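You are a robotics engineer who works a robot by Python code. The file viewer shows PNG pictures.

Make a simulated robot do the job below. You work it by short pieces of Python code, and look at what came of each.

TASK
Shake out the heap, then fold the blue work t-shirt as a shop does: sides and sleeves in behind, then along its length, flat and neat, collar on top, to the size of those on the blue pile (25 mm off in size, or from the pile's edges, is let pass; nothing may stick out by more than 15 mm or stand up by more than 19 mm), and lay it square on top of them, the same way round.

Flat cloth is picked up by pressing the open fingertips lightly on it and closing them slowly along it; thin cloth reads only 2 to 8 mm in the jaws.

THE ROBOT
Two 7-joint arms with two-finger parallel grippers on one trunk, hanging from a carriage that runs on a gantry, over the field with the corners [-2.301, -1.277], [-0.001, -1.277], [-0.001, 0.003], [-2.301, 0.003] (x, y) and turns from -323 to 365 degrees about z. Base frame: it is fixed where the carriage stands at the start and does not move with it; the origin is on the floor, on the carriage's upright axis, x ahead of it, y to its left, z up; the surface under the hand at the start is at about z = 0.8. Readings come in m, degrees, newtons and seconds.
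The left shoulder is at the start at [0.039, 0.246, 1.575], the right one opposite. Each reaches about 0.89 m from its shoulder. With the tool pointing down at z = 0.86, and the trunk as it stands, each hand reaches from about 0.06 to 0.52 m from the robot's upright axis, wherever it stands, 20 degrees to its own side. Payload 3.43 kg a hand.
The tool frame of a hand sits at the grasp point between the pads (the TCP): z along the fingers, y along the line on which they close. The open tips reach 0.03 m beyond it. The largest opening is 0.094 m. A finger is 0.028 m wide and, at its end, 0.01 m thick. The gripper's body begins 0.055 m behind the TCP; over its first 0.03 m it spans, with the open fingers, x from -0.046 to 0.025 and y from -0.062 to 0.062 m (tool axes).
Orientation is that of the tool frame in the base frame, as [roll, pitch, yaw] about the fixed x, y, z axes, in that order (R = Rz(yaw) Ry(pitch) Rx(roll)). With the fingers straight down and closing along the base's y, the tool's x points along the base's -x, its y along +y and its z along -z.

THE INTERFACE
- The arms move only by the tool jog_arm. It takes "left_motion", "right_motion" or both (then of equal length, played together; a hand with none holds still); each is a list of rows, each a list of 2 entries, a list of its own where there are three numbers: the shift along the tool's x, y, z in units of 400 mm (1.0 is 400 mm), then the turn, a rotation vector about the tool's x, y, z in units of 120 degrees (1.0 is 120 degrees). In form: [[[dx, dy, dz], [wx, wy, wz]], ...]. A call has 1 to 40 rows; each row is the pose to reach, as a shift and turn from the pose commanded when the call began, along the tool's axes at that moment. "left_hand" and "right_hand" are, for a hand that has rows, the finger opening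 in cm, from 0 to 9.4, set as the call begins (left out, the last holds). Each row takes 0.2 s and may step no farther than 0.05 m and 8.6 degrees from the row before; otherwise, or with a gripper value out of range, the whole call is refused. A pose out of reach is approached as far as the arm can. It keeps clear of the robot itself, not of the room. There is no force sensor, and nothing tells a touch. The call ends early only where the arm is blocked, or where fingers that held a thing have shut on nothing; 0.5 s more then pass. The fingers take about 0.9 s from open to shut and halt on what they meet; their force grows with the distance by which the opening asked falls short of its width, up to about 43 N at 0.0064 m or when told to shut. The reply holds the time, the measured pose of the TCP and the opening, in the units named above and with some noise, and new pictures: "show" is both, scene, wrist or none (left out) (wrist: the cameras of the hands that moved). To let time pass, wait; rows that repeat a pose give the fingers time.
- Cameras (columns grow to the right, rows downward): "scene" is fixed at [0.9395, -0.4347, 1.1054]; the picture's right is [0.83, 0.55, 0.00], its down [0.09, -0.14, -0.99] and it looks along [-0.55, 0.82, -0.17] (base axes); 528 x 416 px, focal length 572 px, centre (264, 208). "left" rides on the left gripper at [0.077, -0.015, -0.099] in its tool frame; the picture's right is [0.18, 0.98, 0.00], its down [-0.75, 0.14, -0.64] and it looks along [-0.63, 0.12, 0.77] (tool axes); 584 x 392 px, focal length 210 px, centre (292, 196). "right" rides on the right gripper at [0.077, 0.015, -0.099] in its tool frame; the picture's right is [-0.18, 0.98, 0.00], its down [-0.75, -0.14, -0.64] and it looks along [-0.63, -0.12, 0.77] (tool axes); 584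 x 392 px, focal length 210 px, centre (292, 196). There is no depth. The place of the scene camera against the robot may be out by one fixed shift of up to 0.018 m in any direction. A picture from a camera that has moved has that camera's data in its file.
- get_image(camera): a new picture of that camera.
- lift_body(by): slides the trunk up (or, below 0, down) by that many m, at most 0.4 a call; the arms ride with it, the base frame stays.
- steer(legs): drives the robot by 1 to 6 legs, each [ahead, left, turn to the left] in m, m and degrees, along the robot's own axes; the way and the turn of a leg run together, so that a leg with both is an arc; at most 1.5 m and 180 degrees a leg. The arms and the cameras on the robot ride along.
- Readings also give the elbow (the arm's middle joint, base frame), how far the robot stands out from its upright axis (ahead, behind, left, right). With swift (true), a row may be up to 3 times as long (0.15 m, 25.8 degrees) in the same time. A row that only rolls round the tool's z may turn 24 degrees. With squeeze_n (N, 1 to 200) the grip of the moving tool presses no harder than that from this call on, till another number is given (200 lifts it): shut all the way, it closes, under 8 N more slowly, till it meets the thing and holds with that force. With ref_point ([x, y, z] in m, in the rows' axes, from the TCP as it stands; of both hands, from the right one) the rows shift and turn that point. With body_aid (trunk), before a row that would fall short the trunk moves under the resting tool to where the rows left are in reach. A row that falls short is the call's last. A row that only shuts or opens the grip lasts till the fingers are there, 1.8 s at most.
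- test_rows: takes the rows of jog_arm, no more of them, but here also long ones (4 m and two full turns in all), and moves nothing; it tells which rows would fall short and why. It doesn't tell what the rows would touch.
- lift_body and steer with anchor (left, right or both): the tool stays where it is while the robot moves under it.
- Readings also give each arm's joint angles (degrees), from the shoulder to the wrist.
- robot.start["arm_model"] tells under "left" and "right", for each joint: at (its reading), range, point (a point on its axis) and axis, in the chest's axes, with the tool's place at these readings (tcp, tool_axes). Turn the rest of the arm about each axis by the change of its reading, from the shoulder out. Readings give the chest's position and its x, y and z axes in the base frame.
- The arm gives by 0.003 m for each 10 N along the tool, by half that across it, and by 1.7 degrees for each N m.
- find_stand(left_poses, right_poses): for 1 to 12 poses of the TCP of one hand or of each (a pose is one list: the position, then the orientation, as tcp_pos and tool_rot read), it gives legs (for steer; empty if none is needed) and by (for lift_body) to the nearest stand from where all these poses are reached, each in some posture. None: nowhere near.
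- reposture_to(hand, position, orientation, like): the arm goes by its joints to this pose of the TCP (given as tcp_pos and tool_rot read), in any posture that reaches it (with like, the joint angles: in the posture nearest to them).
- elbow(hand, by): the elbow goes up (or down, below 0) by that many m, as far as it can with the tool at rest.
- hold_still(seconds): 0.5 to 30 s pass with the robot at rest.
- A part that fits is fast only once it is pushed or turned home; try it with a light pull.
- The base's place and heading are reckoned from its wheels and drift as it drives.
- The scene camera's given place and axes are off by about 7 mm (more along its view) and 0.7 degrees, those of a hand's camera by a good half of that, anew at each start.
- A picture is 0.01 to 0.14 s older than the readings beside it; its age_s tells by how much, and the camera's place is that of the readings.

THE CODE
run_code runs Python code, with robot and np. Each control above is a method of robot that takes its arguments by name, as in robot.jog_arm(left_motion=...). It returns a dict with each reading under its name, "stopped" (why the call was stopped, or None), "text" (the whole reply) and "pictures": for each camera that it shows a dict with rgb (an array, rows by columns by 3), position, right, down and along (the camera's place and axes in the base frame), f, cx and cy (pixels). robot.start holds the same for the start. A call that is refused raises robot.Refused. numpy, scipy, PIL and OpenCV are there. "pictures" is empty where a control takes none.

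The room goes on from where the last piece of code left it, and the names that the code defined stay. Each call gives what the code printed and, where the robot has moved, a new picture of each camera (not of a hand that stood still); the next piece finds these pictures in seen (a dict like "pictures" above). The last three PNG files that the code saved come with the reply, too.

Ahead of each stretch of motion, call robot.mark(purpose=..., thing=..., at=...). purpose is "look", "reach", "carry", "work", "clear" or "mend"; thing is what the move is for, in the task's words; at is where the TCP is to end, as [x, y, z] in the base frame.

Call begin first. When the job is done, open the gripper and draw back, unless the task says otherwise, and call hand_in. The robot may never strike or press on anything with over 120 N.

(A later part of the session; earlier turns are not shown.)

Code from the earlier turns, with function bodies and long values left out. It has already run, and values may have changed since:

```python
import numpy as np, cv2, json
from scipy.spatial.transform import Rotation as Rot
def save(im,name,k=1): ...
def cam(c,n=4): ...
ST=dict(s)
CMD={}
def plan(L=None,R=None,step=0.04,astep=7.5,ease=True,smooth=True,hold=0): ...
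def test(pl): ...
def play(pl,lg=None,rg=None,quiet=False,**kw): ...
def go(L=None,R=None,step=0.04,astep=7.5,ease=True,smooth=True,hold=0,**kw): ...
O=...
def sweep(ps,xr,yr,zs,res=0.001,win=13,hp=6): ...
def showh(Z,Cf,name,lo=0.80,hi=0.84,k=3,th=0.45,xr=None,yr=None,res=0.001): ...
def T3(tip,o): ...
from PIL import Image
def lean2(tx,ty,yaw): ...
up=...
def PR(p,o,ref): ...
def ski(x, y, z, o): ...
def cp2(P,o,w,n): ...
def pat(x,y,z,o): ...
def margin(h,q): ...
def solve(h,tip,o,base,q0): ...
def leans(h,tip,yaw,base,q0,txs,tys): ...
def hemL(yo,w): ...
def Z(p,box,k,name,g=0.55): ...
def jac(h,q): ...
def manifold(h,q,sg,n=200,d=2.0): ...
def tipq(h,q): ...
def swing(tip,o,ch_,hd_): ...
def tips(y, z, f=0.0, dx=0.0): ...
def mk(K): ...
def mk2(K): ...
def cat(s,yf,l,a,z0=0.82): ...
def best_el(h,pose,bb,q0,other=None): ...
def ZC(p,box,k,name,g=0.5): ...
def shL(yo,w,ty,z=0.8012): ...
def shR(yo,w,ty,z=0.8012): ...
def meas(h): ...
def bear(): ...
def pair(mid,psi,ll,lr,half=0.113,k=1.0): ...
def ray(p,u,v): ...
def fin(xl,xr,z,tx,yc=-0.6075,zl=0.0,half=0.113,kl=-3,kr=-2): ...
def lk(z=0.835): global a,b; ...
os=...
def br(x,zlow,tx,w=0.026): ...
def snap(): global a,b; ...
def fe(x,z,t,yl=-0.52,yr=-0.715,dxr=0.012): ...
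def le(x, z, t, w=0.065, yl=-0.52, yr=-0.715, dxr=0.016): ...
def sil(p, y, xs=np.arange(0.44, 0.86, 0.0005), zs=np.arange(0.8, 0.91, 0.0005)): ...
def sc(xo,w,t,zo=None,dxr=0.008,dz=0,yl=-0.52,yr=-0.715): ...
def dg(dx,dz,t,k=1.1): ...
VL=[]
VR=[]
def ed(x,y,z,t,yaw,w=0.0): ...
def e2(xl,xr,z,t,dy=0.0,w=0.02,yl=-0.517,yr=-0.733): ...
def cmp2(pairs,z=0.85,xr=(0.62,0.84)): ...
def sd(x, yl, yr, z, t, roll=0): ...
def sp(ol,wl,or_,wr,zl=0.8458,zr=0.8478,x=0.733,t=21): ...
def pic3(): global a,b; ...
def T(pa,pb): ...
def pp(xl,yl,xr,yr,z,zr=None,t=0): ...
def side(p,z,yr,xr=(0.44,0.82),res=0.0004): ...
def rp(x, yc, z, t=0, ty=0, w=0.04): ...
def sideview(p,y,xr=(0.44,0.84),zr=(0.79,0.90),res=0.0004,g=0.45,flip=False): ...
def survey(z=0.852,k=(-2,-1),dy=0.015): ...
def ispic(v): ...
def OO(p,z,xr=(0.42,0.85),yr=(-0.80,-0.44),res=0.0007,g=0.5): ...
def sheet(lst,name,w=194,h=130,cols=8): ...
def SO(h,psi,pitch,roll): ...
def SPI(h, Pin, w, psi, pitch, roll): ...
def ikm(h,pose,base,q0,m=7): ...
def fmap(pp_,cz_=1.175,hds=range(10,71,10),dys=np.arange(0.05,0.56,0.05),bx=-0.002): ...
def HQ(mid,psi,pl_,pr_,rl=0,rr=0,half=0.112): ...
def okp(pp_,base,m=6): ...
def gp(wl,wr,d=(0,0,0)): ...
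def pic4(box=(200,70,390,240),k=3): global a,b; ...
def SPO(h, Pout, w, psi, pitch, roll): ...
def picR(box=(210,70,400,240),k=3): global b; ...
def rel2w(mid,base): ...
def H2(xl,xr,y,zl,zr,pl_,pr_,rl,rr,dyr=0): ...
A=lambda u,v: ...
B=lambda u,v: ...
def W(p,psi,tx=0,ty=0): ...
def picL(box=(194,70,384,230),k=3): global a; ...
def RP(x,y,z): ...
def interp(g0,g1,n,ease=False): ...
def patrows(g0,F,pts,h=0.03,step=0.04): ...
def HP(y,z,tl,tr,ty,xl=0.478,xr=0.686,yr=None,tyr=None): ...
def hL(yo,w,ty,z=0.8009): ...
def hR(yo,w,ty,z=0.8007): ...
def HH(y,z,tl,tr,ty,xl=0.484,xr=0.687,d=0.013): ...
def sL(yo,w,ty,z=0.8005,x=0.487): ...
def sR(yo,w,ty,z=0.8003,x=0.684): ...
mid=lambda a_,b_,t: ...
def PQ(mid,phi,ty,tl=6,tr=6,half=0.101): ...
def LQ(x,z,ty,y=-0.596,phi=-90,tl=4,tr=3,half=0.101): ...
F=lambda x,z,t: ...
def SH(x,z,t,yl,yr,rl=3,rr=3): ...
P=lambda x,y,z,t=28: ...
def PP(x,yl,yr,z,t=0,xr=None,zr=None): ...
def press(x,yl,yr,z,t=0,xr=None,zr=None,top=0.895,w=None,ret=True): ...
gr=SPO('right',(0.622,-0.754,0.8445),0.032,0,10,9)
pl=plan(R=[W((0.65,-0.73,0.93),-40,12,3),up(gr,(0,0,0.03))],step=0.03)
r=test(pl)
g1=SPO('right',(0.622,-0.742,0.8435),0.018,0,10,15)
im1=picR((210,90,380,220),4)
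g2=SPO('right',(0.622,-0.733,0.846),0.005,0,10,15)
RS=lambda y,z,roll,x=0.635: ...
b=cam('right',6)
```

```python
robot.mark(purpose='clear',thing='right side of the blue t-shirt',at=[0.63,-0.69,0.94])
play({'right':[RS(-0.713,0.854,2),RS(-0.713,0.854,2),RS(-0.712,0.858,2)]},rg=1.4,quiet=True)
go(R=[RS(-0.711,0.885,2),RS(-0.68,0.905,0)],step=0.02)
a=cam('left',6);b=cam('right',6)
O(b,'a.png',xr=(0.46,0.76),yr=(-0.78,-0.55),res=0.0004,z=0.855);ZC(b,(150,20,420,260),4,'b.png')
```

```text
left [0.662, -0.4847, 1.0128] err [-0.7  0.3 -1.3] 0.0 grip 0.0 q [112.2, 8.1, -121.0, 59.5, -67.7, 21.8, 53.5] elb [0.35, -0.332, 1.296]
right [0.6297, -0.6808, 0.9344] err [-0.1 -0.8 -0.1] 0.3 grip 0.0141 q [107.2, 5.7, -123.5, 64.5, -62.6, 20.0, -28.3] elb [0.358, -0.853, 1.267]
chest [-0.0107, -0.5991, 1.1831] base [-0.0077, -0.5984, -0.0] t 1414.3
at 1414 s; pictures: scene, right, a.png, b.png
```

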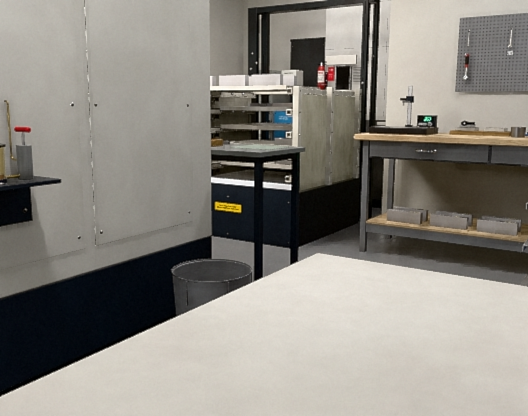

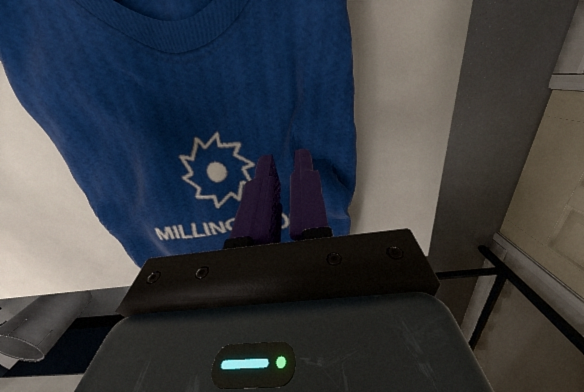

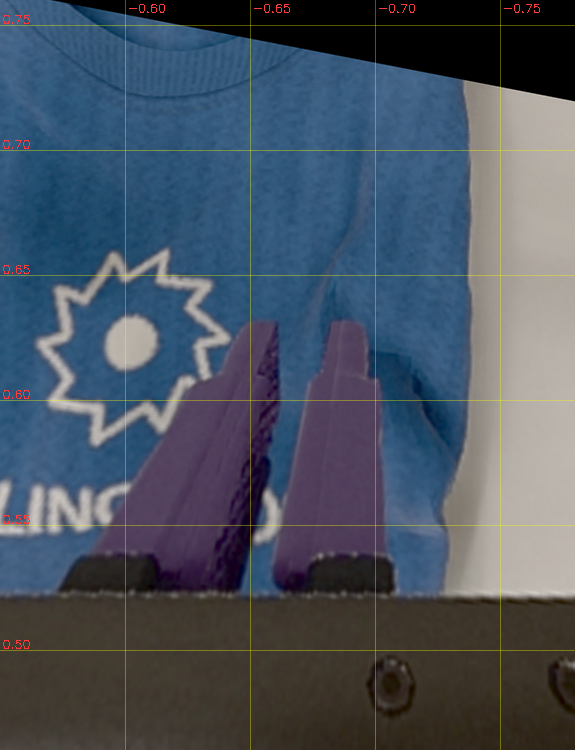

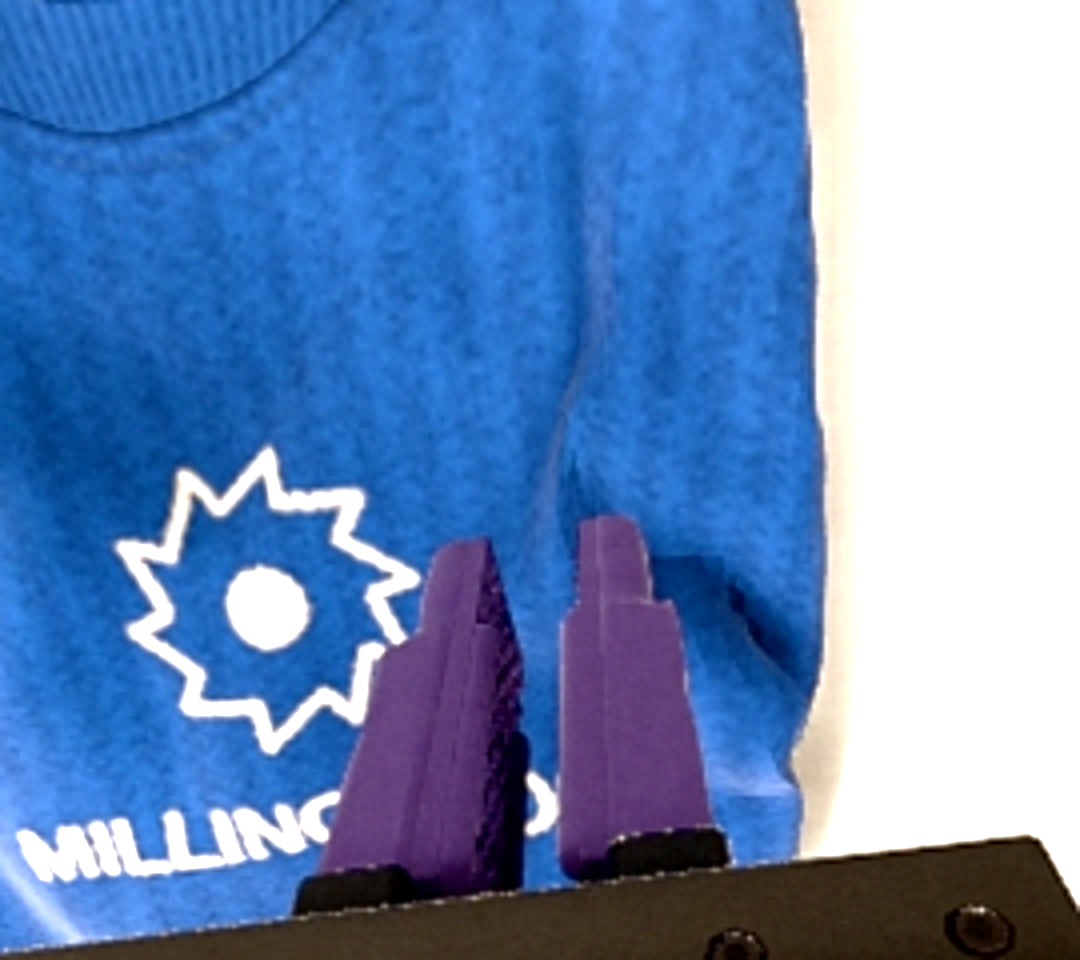

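```python
def FS(xo,w,t,zo,y,h):
    o=lean2(t,0,270 if h=='left' else 90)
    tip=np.array([xo+w/2*np.cos(np.radians(t)),y,zo+w/2*np.sin(np.radians(t))]);return T3(tip,o)
robot.mark(purpose='reach',thing='fold of the blue t-shirt',at=[0.485,-0.495,0.93])
gl=FS(0.478,0.034,16,0.895,-0.495,'left');gr=FS(0.468,0.034,16,0.895,-0.688,'right')
pl=plan(L=[W((0.58,-0.49,0.96),90,15,0),gl],R=[W((0.57,-0.685,0.935),-45,13,0),gr],step=0.035)
r=test(pl)
if 'every row' in r['text']:
    play(pl,lg=3.4,rg=3.4);a=cam('left',8);b=cam('right',8);VL.append(a);VR.append(b)
    O(b,'a.png',xr=(0.42,0.84),yr=(-0.78,-0.58),res=0.0005,z=0.848)
    O(a,'b.png',xr=(0.42,0.84),yr=(-0.62,-0.42),res=0.0005,z=0.848)
    save(np.hstack([np.array(Image.open('b.png')),np.array(Image.open('a.png'))]),'a.png');os.remove('b.png')
    save(pic4((170,40,450,240),2),'c.png');print(a['position'],b['position'])
```

```text
14 rows: every row is in reach
left [0.485, -0.4944, 0.9273] err [-1.1  0.6 -1.2] 0.3 grip 0.0341 q [110.7, 24.3, -115.8, 109.6, -66.2, -3.5, 83.6] elb [0.334, -0.24, 1.284]
right [0.4757, -0.6887, 0.9283] err [-0.4 -0.7 -0.2] 0.1 grip 0.0341 q [105.1, 24.1, -108.0, 109.5, -72.8, -6.7, 84.4] elb [0.341, -0.957, 1.258]
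chest [-0.0107, -0.5991, 1.1837] base [-0.0077, -0.5984, -0.0] t 1417.6
[ 0.444 -0.416  1.02 ] [ 0.432 -0.768  1.018]
at 1418 s; pictures: scene, right, left, a.png, c.png
```

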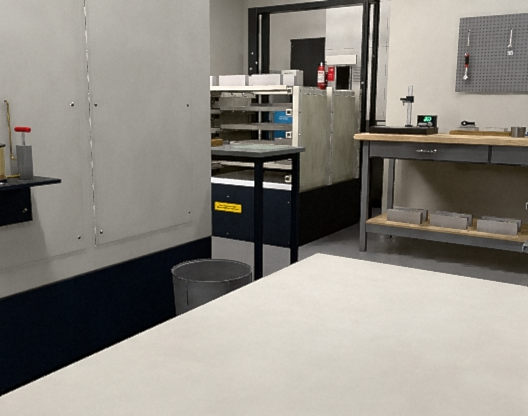

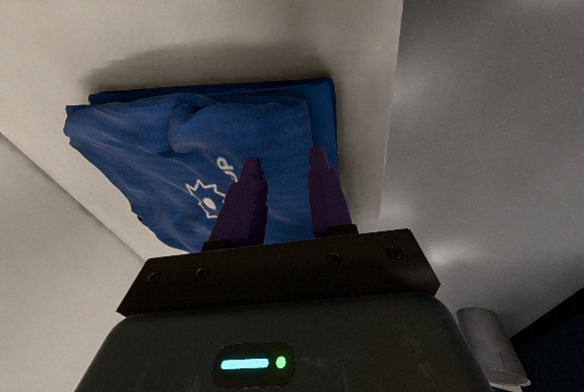

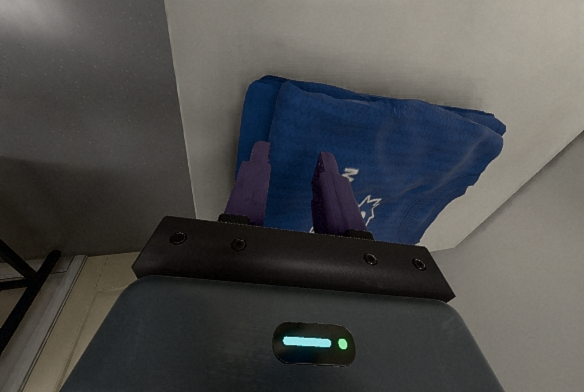

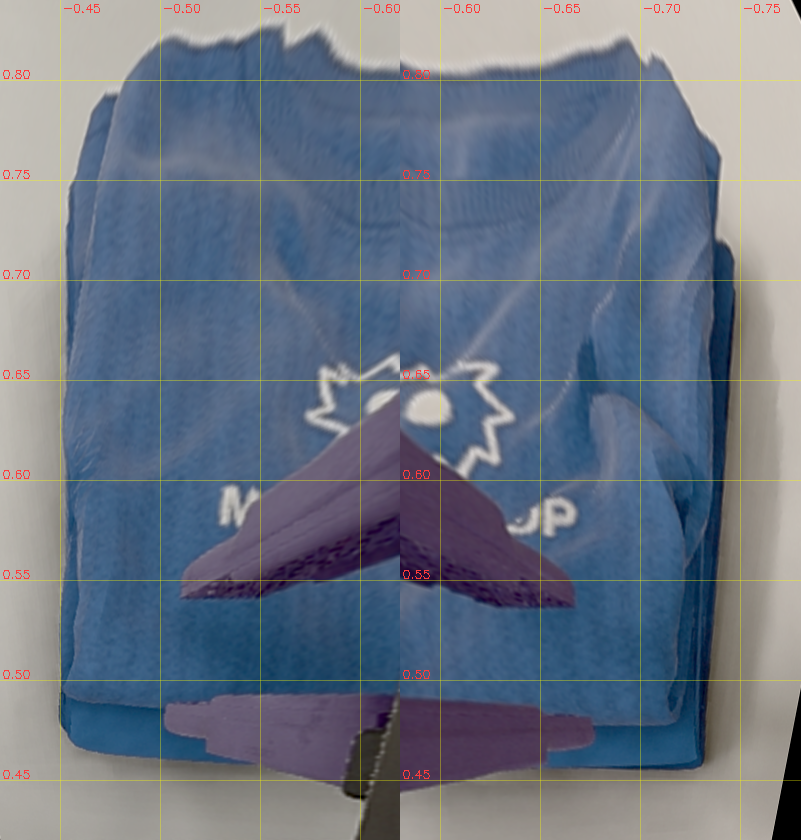

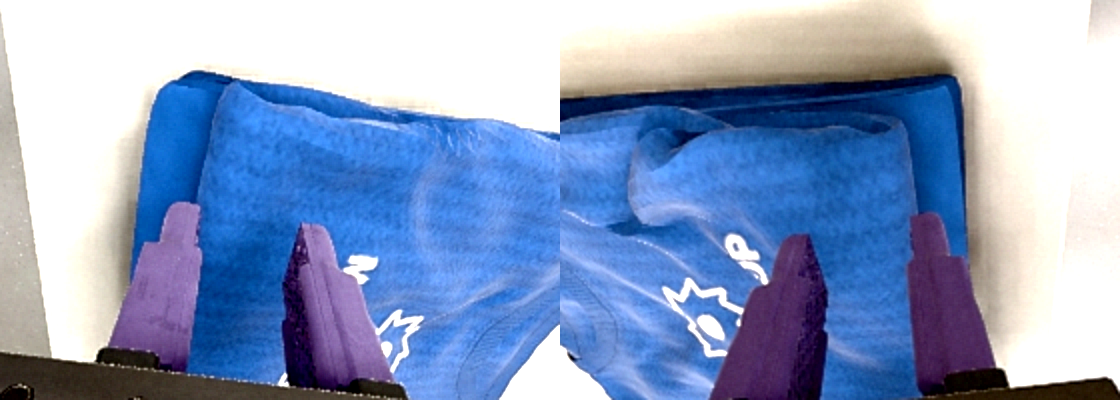

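```python
gl=FS(0.480,0.034,16,0.8392,-0.495,'left');gr=FS(0.471,0.034,16,0.8388,-0.688,'right')
robot.mark(purpose='reach',thing='fold of the blue t-shirt',at=list(gl[0]))
pl=plan(L=[gl],R=[gr],step=0.014)
r=test(pl)
if 'every row' in r['text']:
    play(pl);bear();save(pic4((200,70,400,230),3),'c.png')
```

```text
6 rows: every row is in reach
left [0.4879, -0.4941, 0.8735] err [-0.2  0.9  0.8] 0.3 grip 0.0341 q [104.6, 23.1, -118.4, 106.6, -62.6, -8.9, 81.7] elb [0.345, -0.246, 1.25]
right [0.479, -0.6879, 0.8726] err [-0.1  0.1  0.3] 0.1 grip 0.0341 q [100.2, 22.6, -112.4, 106.5, -67.6, -12.0, 82.4] elb [0.35, -0.949, 1.229]
chest [-0.0105, -0.599, 1.1831] base [-0.0077, -0.5984, -0.0] t 1419.2
left rot err [-0.   0.3  0.1] tips [array([ 0.48 , -0.494,  0.84 ]), array([ 0.512, -0.494,  0.849])]
right rot err [0.1 0.  0.1] tips [array([ 0.504, -0.688,  0.849]), array([ 0.471, -0.688,  0.839])]
at 1419 s; pictures: scene, right, left, c.png
```

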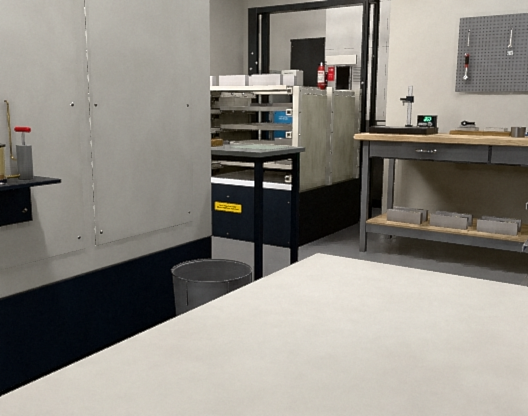

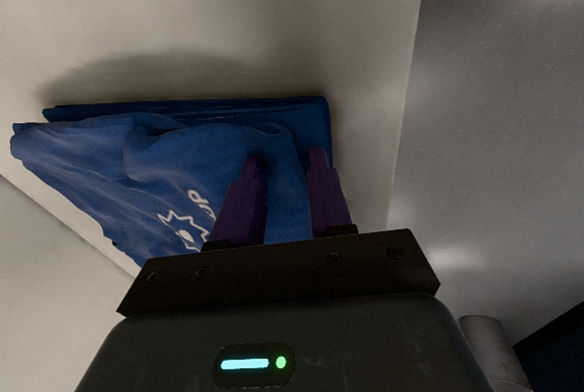

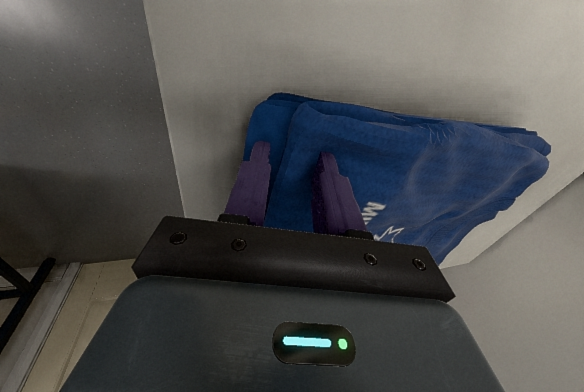

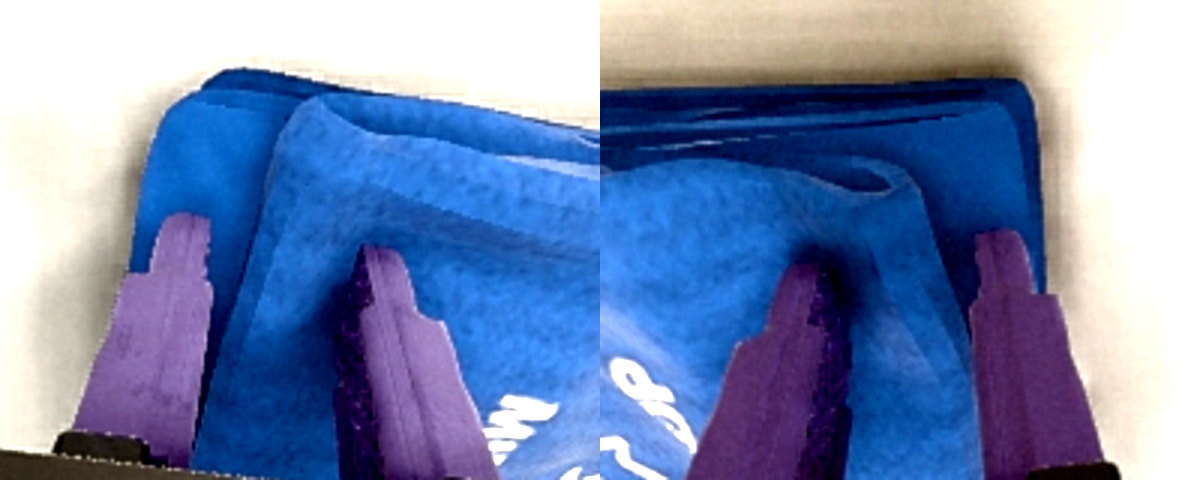

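```python
robot.mark(purpose='work',thing='fold of the blue t-shirt, pinched',at=[0.492,-0.495,0.873])
gl=FS(0.492,0.020,22,0.8408,-0.495,'left');gr=FS(0.483,0.020,22,0.8405,-0.688,'right')
pl={'left':[gl],'right':[gr]};r=test(pl)
if 'every row' in r['text']:
    play(pl,lg=2.0,rg=2.0,quiet=True);bear();im1=pic4((200,70,400,230),3)
    gl=FS(0.501,0.008,24,0.8445,-0.495,'left');gr=FS(0.492,0.008,24,0.8442,-0.688,'right')
    play({'left':[gl,gl],'right':[gr,gr]},lg=0,rg=0,squeeze_n=25);bear();save(np.vstack([im1,pic4((200,70,400,230),3)]),'c.png')
```

```text
1 rows: every row is in reach
left rot err [-0.1  0.1 -0. ] tips [array([ 0.492, -0.495,  0.841]), array([ 0.51 , -0.495,  0.848])]
right rot err [-0.   0.1  0.1] tips [array([ 0.501, -0.688,  0.848]), array([ 0.483, -0.688,  0.841])]
left [0.4916, -0.4952, 0.8759] err [-0.9 -0.2  2.4] 0.2 grip 0.0068 q [105.5, 23.1, -120.5, 111.1, -60.3, -19.0, 85.3] elb [0.345, -0.246, 1.255]
right [0.484, -0.6872, 0.8758] err [0.5 0.8 2.6] 0.3 grip 0.0084 q [100.3, 22.9, -113.5, 110.5, -66.5, -21.8, 85.5] elb [0.349, -0.951, 1.229]
chest [-0.0102, -0.5989, 1.1837] base [-0.0077, -0.5984, -0.0] t 1421.4
left rot err [-0.2 -0.1  0. ] tips [array([ 0.501, -0.495,  0.847]), array([ 0.507, -0.495,  0.85 ])]
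right rot err [ 0.2 -0.1  0.2] tips [array([ 0.5  , -0.687,  0.85 ]), array([ 0.492, -0.687,  0.847])]
at 1422 s; pictures: scene, right, left, c.png
```

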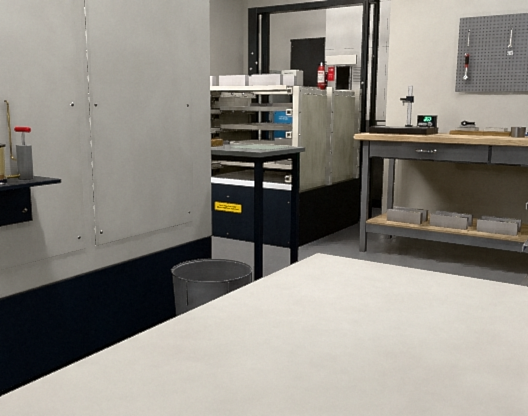

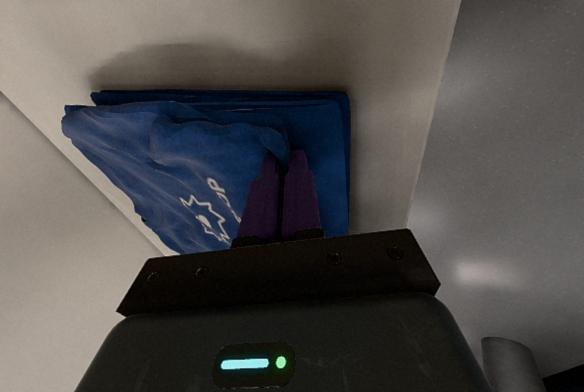

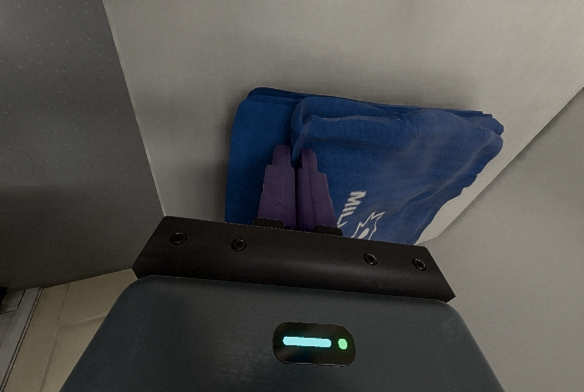

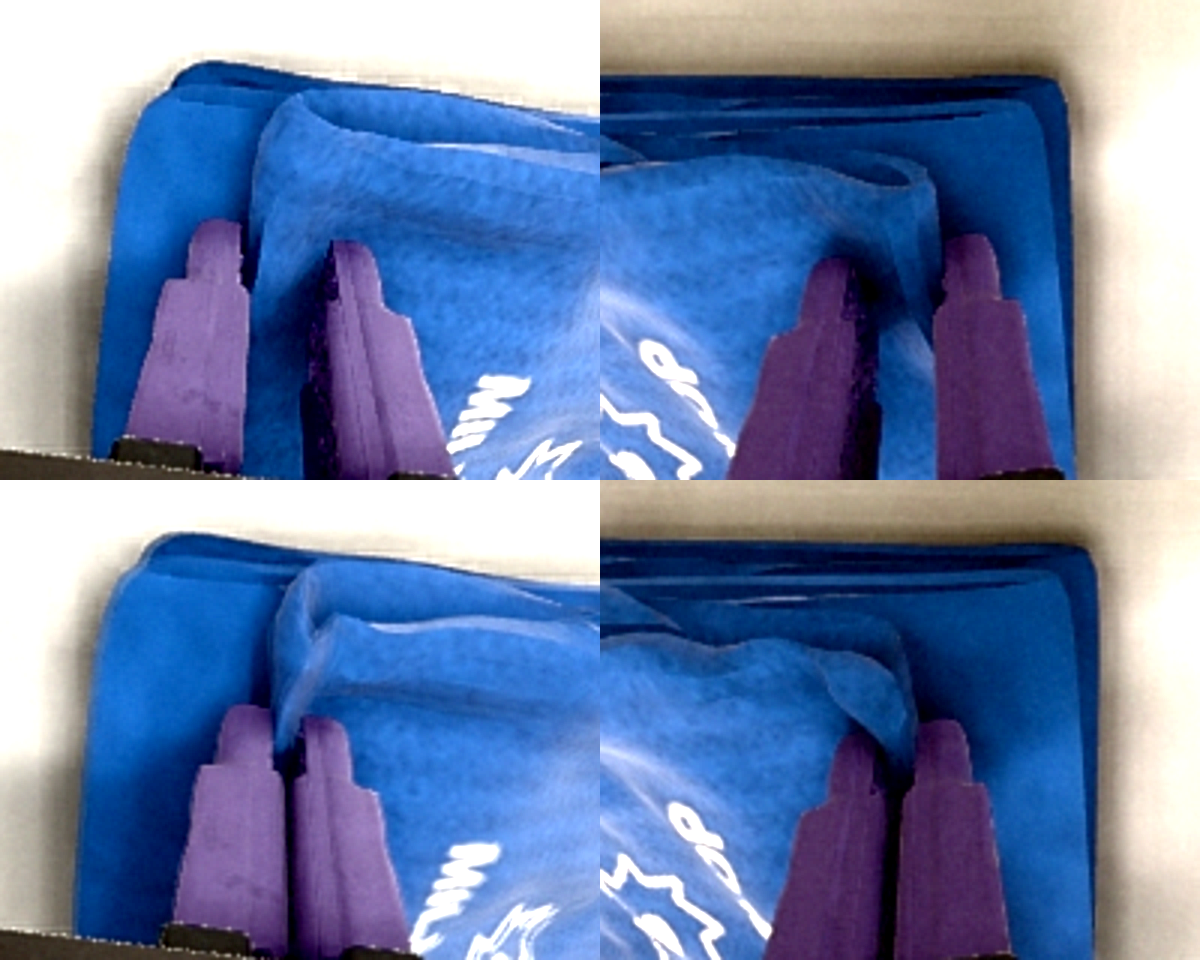

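```python
robot.mark(purpose='carry',thing='folded blue t-shirt, squared on the pile',at=[0.47,-0.50,0.88])
def FF(xl,xr,z,t,dy=0): return W((xl,-0.495+dy,z),90,t,0),W((xr,-0.6875+dy,z),-90,t,0)
K=[FF(0.504,0.496,0.860,24),FF(0.492,0.486,0.866,22,-0.003),FF(0.482,0.478,0.859,20,-0.005),FF(0.481,0.477,0.852,20,-0.005)]
pl=plan(L=[k[0] for k in K],R=[k[1] for k in K],step=0.006)
r=test(pl)
if 'every row' in r['text']:
    play(pl);a=cam('left',6);b=cam('right',6)
    O(b,'a.png',xr=(0.42,0.84),yr=(-0.78,-0.58),res=0.0005,z=0.85)
    O(a,'b.png',xr=(0.42,0.84),yr=(-0.62,-0.42),res=0.0005,z=0.85)
    save(np.hstack([np.array(Image.open('b.png')),np.array(Image.open('a.png'))]),'a.png');os.remove('b.png')
    save(pic4((170,40,530,240),2),'c.png')
```

```text
9 rows: every row is in reach
left [0.4709, -0.4998, 0.8809] err [0.2 0.2 0.7] 0.3 grip 0.0053 q [105.7, 23.2, -118.4, 113.0, -63.2, -15.3, 87.4] elb [0.344, -0.246, 1.257]
right [0.4675, -0.6924, 0.882] err [0.8 0.1 1.8] 0.4 grip 0.0066 q [100.8, 24.0, -111.9, 112.3, -69.2, -17.7, 86.7] elb [0.346, -0.957, 1.232]
chest [-0.01, -0.5991, 1.1836] base [-0.0077, -0.5984, -0.0] t 1424.6
at 1428 s; pictures: scene, right, left, a.png, c.png
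```

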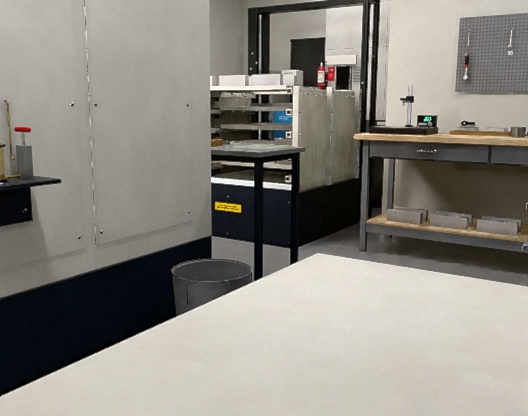

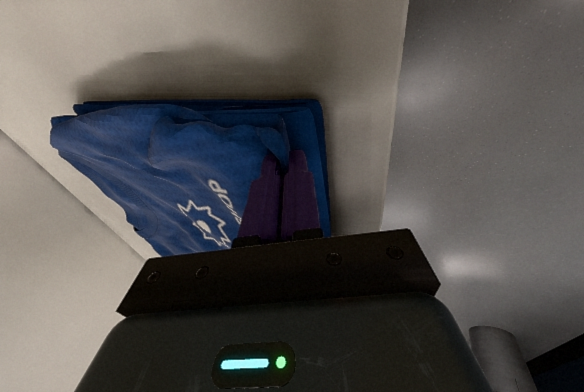

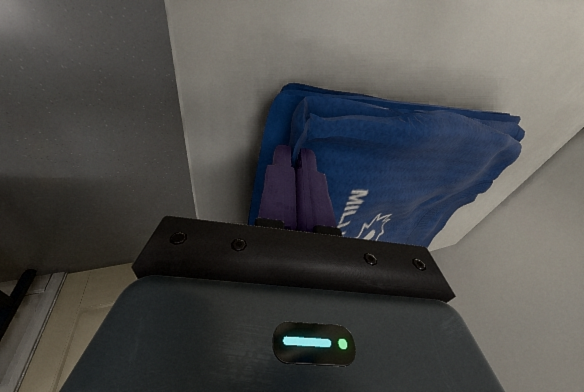

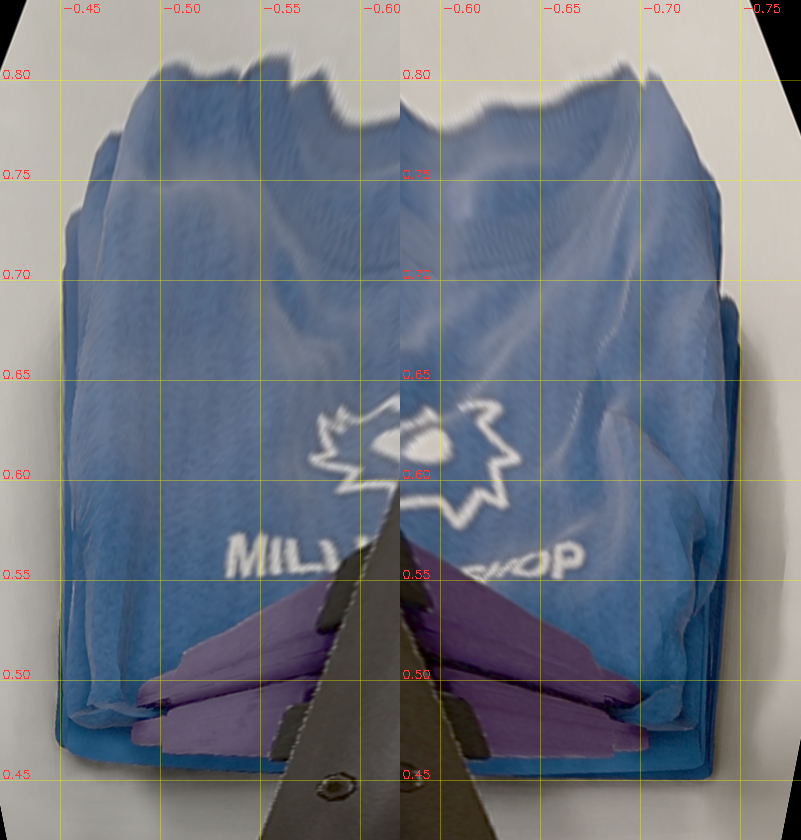

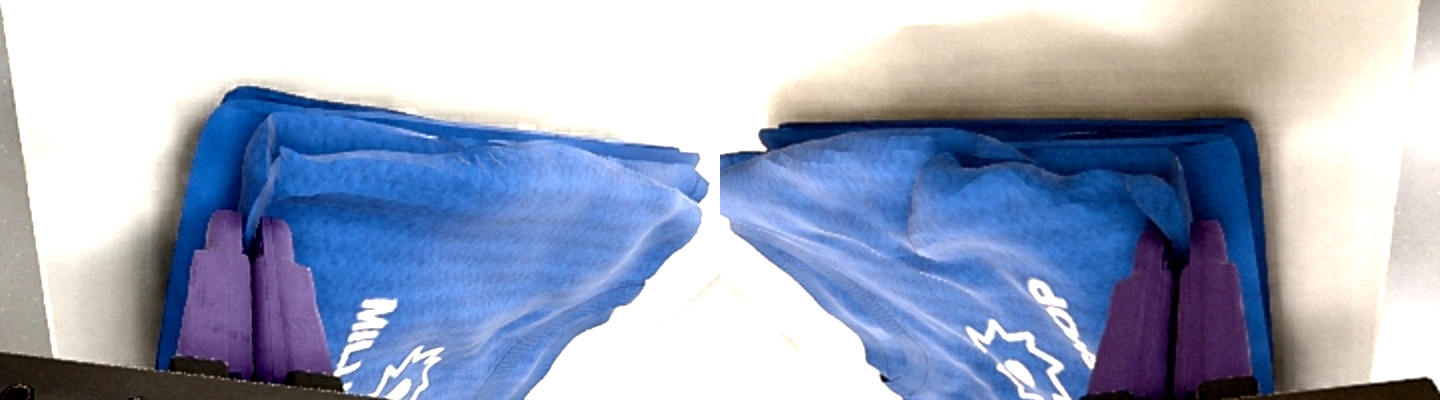

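```python
robot.mark(purpose='work',thing='fold of the blue t-shirt, pressed flat',at=[0.463,-0.50,0.879])
d=-0.005
K=[FF(0.480,0.476,0.854,16,d),FF(0.475,0.471,0.856,10,d),FF(0.473,0.469,0.858,4,d)]
play({'left':[k[0] for k in K],'right':[k[1] for k in K]},lg=2.0,rg=2.0,quiet=True)
K=[FF(0.466,0.462,0.859,0,d),FF(0.459,0.455,0.857,0,d),FF(0.457,0.453,0.851,0,d),FF(0.457,0.453,0.847,0,d),FF(0.457,0.453,0.847,0,d)]
pl={'left':[k[0] for k in K],'right':[k[1] for k in K]};r=test(pl)
if 'every row' in r['text']:
    play(pl);im1=pic4((190,70,420,230),3)
    robot.mark(purpose='clear',thing='folded blue t-shirt',at=[0.50,-0.50,1.03])
    g=PP(0.50,-0.495,-0.70,1.0,8)
    go(L=[up(CMD['left'],(0,0,0.04)),g[0]],R=[up(CMD['right'],(0,0,0.04)),g[1]],step=0.035,lg=3.0,rg=3.0)
    a=cam('left',8);b=cam('right',8);VL.append(a);VR.append(b)
    O(b,'a.png',xr=(0.42,0.84),yr=(-0.78,-0.42),res=0.0005,z=0.852)
    O(a,'b.png',xr=(0.42,0.84),yr=(-0.78,-0.42),res=0.0005,z=0.852);save(im1,'c.png')
```

```text
5 rows: every row is in reach
left [0.458, -0.4995, 0.8778] err [1.  0.5 0.8] 0.2 grip 0.0202 q [104.8, 21.4, -117.1, 101.9, -66.0, 9.1, 79.2] elb [0.348, -0.256, 1.253]
right [0.4534, -0.6929, 0.8782] err [ 0.4 -0.4  1.2] 0.1 grip 0.0198 q [103.7, 20.9, -115.4, 102.0, -67.4, 8.4, 79.9] elb [0.349, -0.94, 1.248]
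chest [-0.0103, -0.5991, 1.1833] base [-0.0077, -0.5984, -0.0] t 1430.9
left [0.4956, -0.4941, 1.0283] err [-0.2  0.9 -1.4] 0.2 grip 0.0301 q [122.5, 22.6, -114.4, 102.0, -71.0, 19.0, 77.8] elb [0.31, -0.249, 1.346]
right [0.4957, -0.7001, 1.0294] err [-0.1 -0.1 -0.3] 0.2 grip 0.0297 q [123.9, 20.9, -116.3, 101.5, -69.2, 20.6, 78.5] elb [0.307, -0.941, 1.353]
chest [-0.0109, -0.599, 1.1828] base [-0.0077, -0.5984, -0.0] t 1432.6
at 1433 s; pictures: scene, right, left, a.png, b.png, c.png
```

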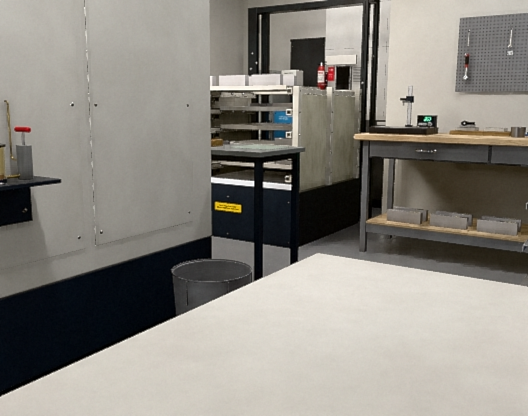

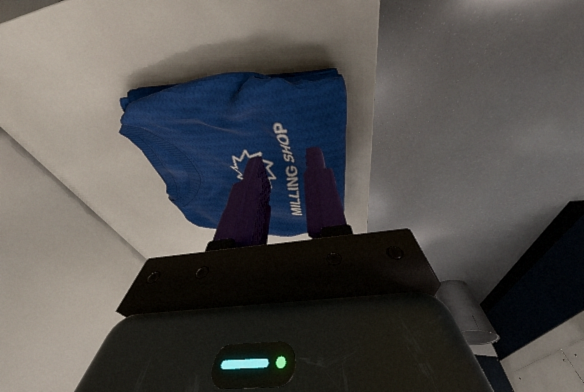

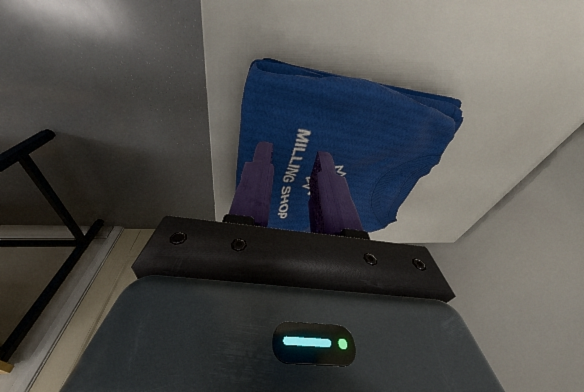

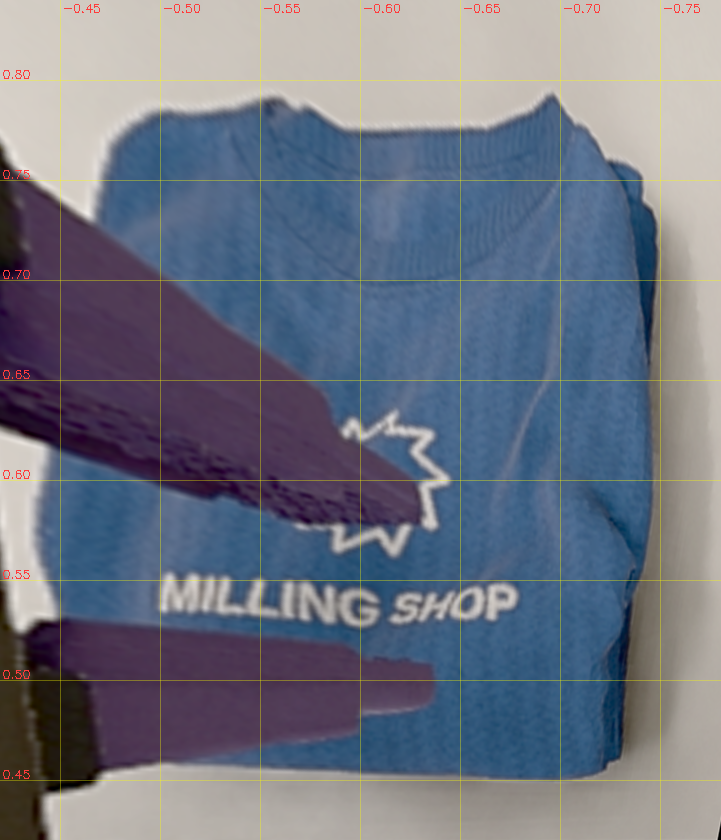

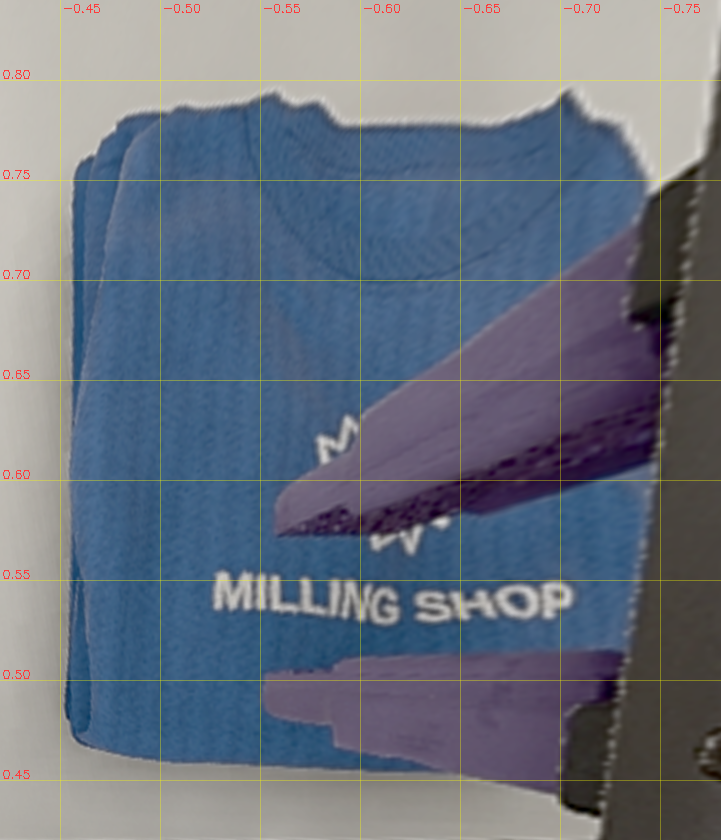

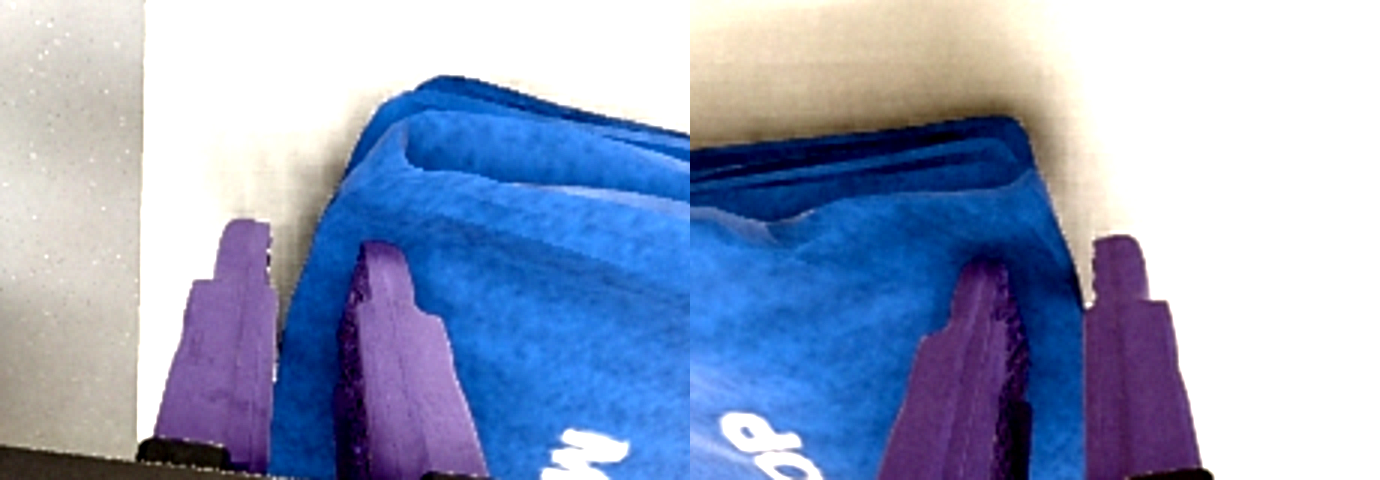

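```python
robot.mark(purpose='reach',thing='humps on the folded blue t-shirt',at=[0.61,-0.495,1.02])
g=PP(0.615,-0.495,-0.70,0.995,10)
go(L=[g[0]],R=[g[1]],step=0.04,quiet=True)
a=cam('left',8);b=cam('right',8);VL.append(a);VR.append(b)
def hmap(k=(-2,-1),name='h.png',xr=(0.43,0.82),yr=(-0.765,-0.435)):
    zs=np.arange(0.825,0.895,0.001)
    Z1,C1=sweep([VL[i] for i in k],xr,yr,zs,win=15);Z2,C2=sweep([VR[i] for i in k],xr,yr,zs,win=15)
    Zc=np.where(C1>C2,Z1,Z2);Cc=np.maximum(C1,C2)
    showh(Zc,Cc,name,lo=0.835,hi=0.885,k=3,th=0.45);return Zc,Cc,Z1,C1,Z2,C2
H=hmap()
O(b,'a.png',xr=(0.43,0.82),yr=(-0.78,-0.58),res=0.0004,z=0.85)
O(a,'b.png',xr=(0.43,0.82),yr=(-0.62,-0.42),res=0.0004,z=0.85)
save(np.hstack([np.array(Image.open('b.png')),np.array(Image.open('a.png'))]),'a.png');os.remove('b.png')
print(a['position'],b['position'])
```

```text
[ 0.578 -0.416  1.12 ] [ 0.576 -0.779  1.119]
at 1435 s; pictures: scene, right, left, h.png, a.png
```

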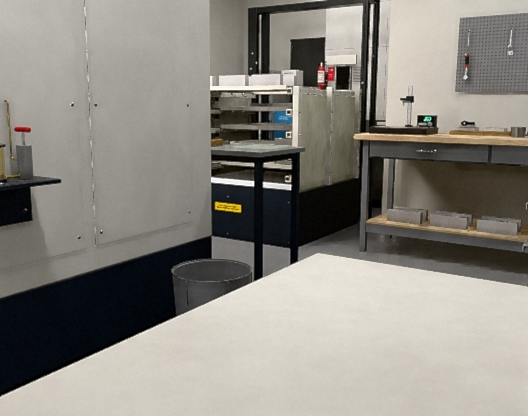

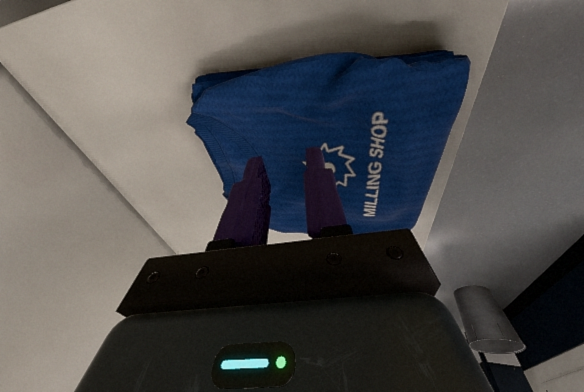

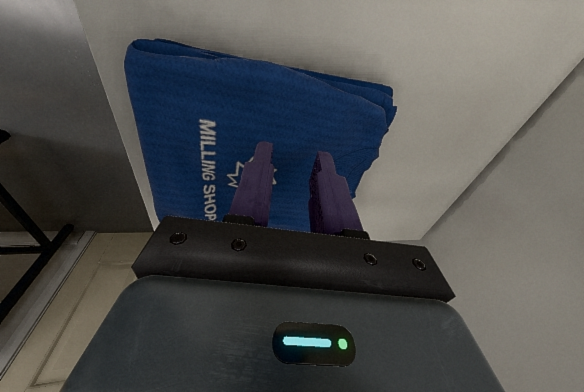

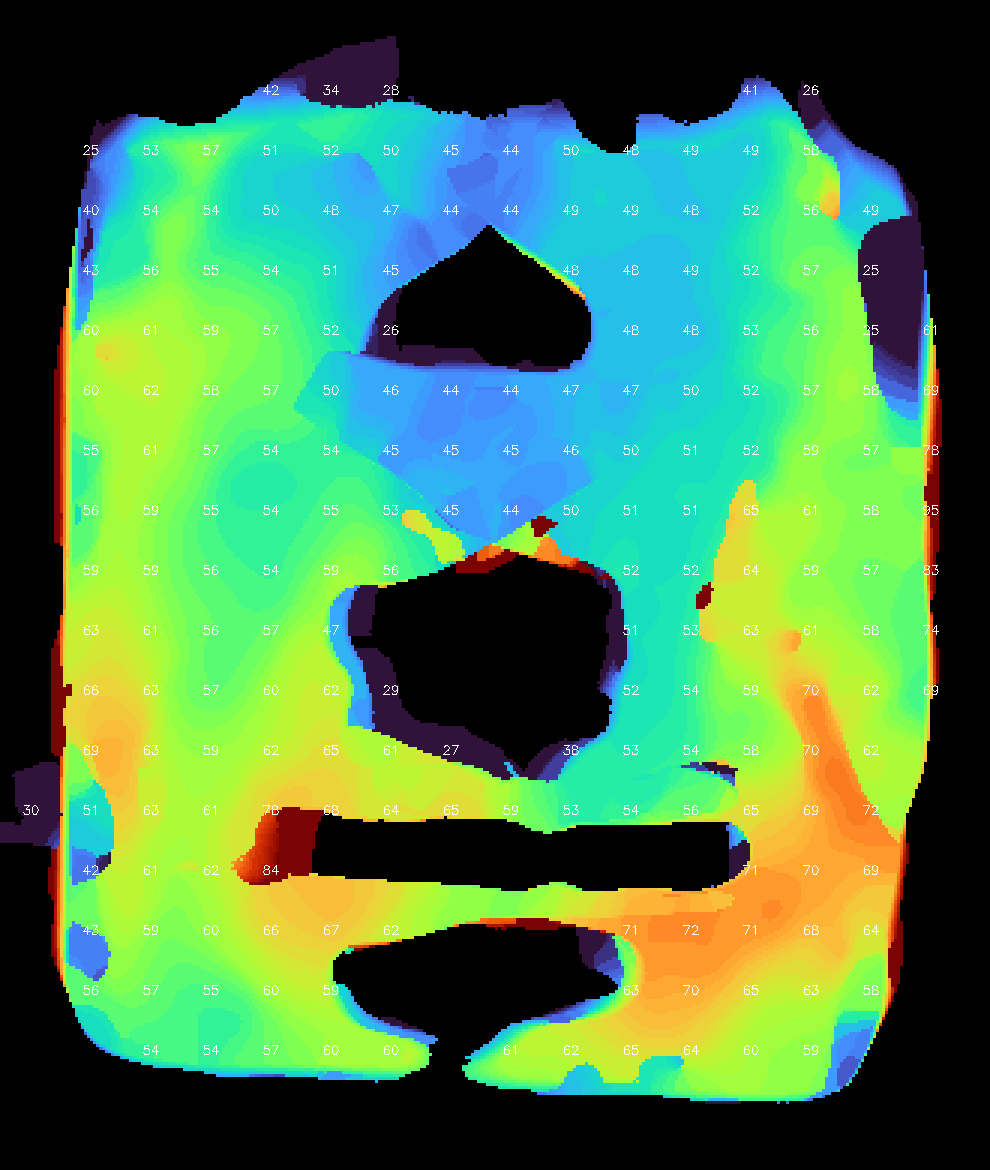

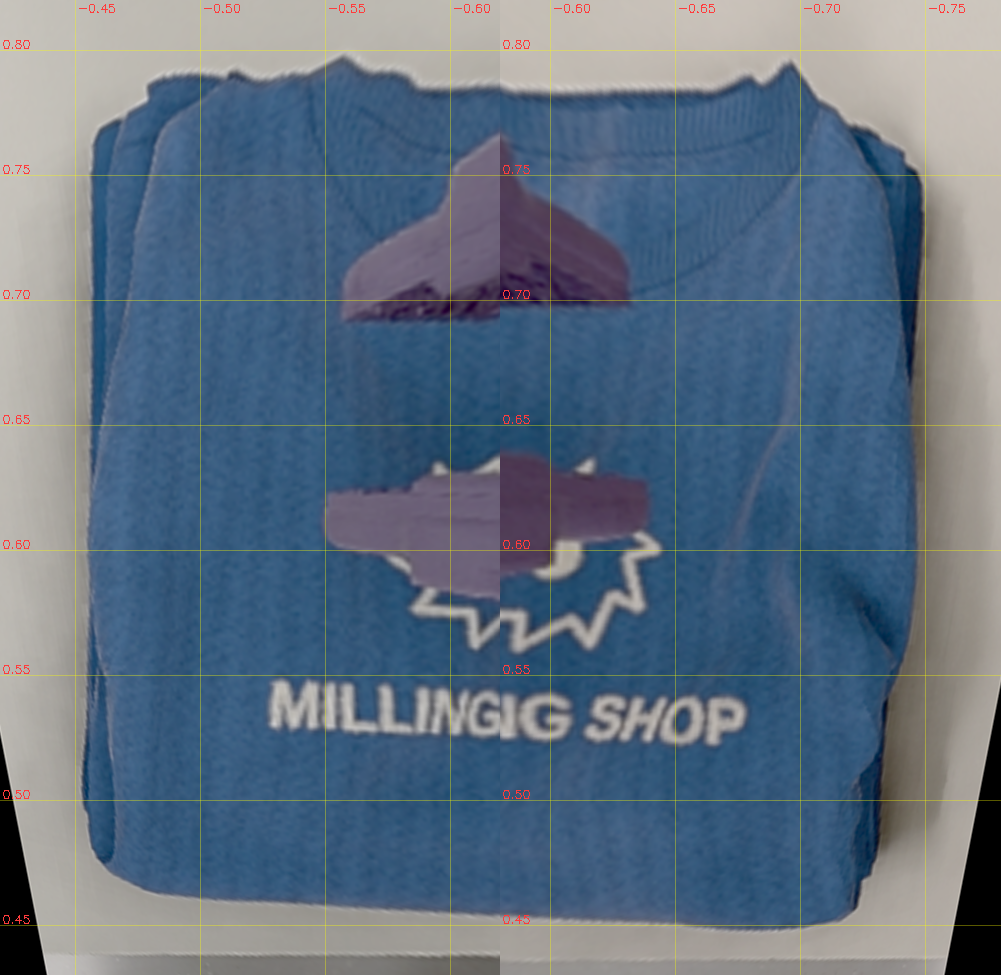

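```python
robot.mark(purpose='work',thing='folded blue t-shirt, patted flat',at=[0.52,-0.54,0.878])
def press2(Lp,Rp,top=0.893,w=None,dw=2,t=(0,0)):
    # Lp,Rp: x,y,z,dy (start offset in y)
    pl={}
    for h,p,psi,tt in(('left',Lp,90,t[0]),('right',Rp,-90,t[1])):
        x,y,z,dy=p;hi=W((x,y+dy,top),psi,tt,0);cur=CMD[h];seq=[]
        if cur[0][2]<hi[0][2]-0.01: cur=(np.array([cur[0][0],cur[0][1],hi[0][2]-0.004]),cur[1]);seq=[cur]
        n=max(1,int(np.ceil(np.linalg.norm(hi[0]-cur[0])/0.04)),int(np.ceil(np.degrees(Rot.from_matrix(hi[1]@cur[1].T).magnitude())/7.5)))
        pl[h]=(seq,cur,hi,n,[W((x,y+dy,z+0.022),psi,tt,0),W((x,y,z+0.007),psi,tt,0)]+[W((x,y,z),psi,tt,0)]*dw)
    n=max(pl[h][3]+len(pl[h][0]) for h in pl)
    pl={h:v[0]+interp(v[1],v[2],n-len(v[0]))+v[4] for h,v in pl.items()}
    r=test(pl)
    if 'every row' not in r['text']: return
    play(pl,quiet=True,**({} if w is None else dict(lg=w,rg=w,squeeze_n=20)))
    print([(np.array(ST[h+'_tcp_pos'])-CMD[h][0]).round(4)*1000 for h in('left','right')])
press2((0.525,-0.54,0.8485,0),(0.555,-0.709,0.8485,-0.007),w=2.4)
im1=pic4((170,60,430,230),2)
press2((0.575,-0.481,0.848,0.007),(0.505,-0.657,0.848,0))
save(np.vstack([im1,pic4((170,60,430,230),2)]),'c.png')
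```

```text
8 rows: every row is in reach
[array([0.4, 0.2, 1.9]), array([ 0.6, -0.8,  1.6])]
8 rows: every row is in reach
[array([0.4, 0.8, 2.1]), array([1. , 0.1, 2.9])]
at 1439 s; pictures: scene, right, left, c.png
```

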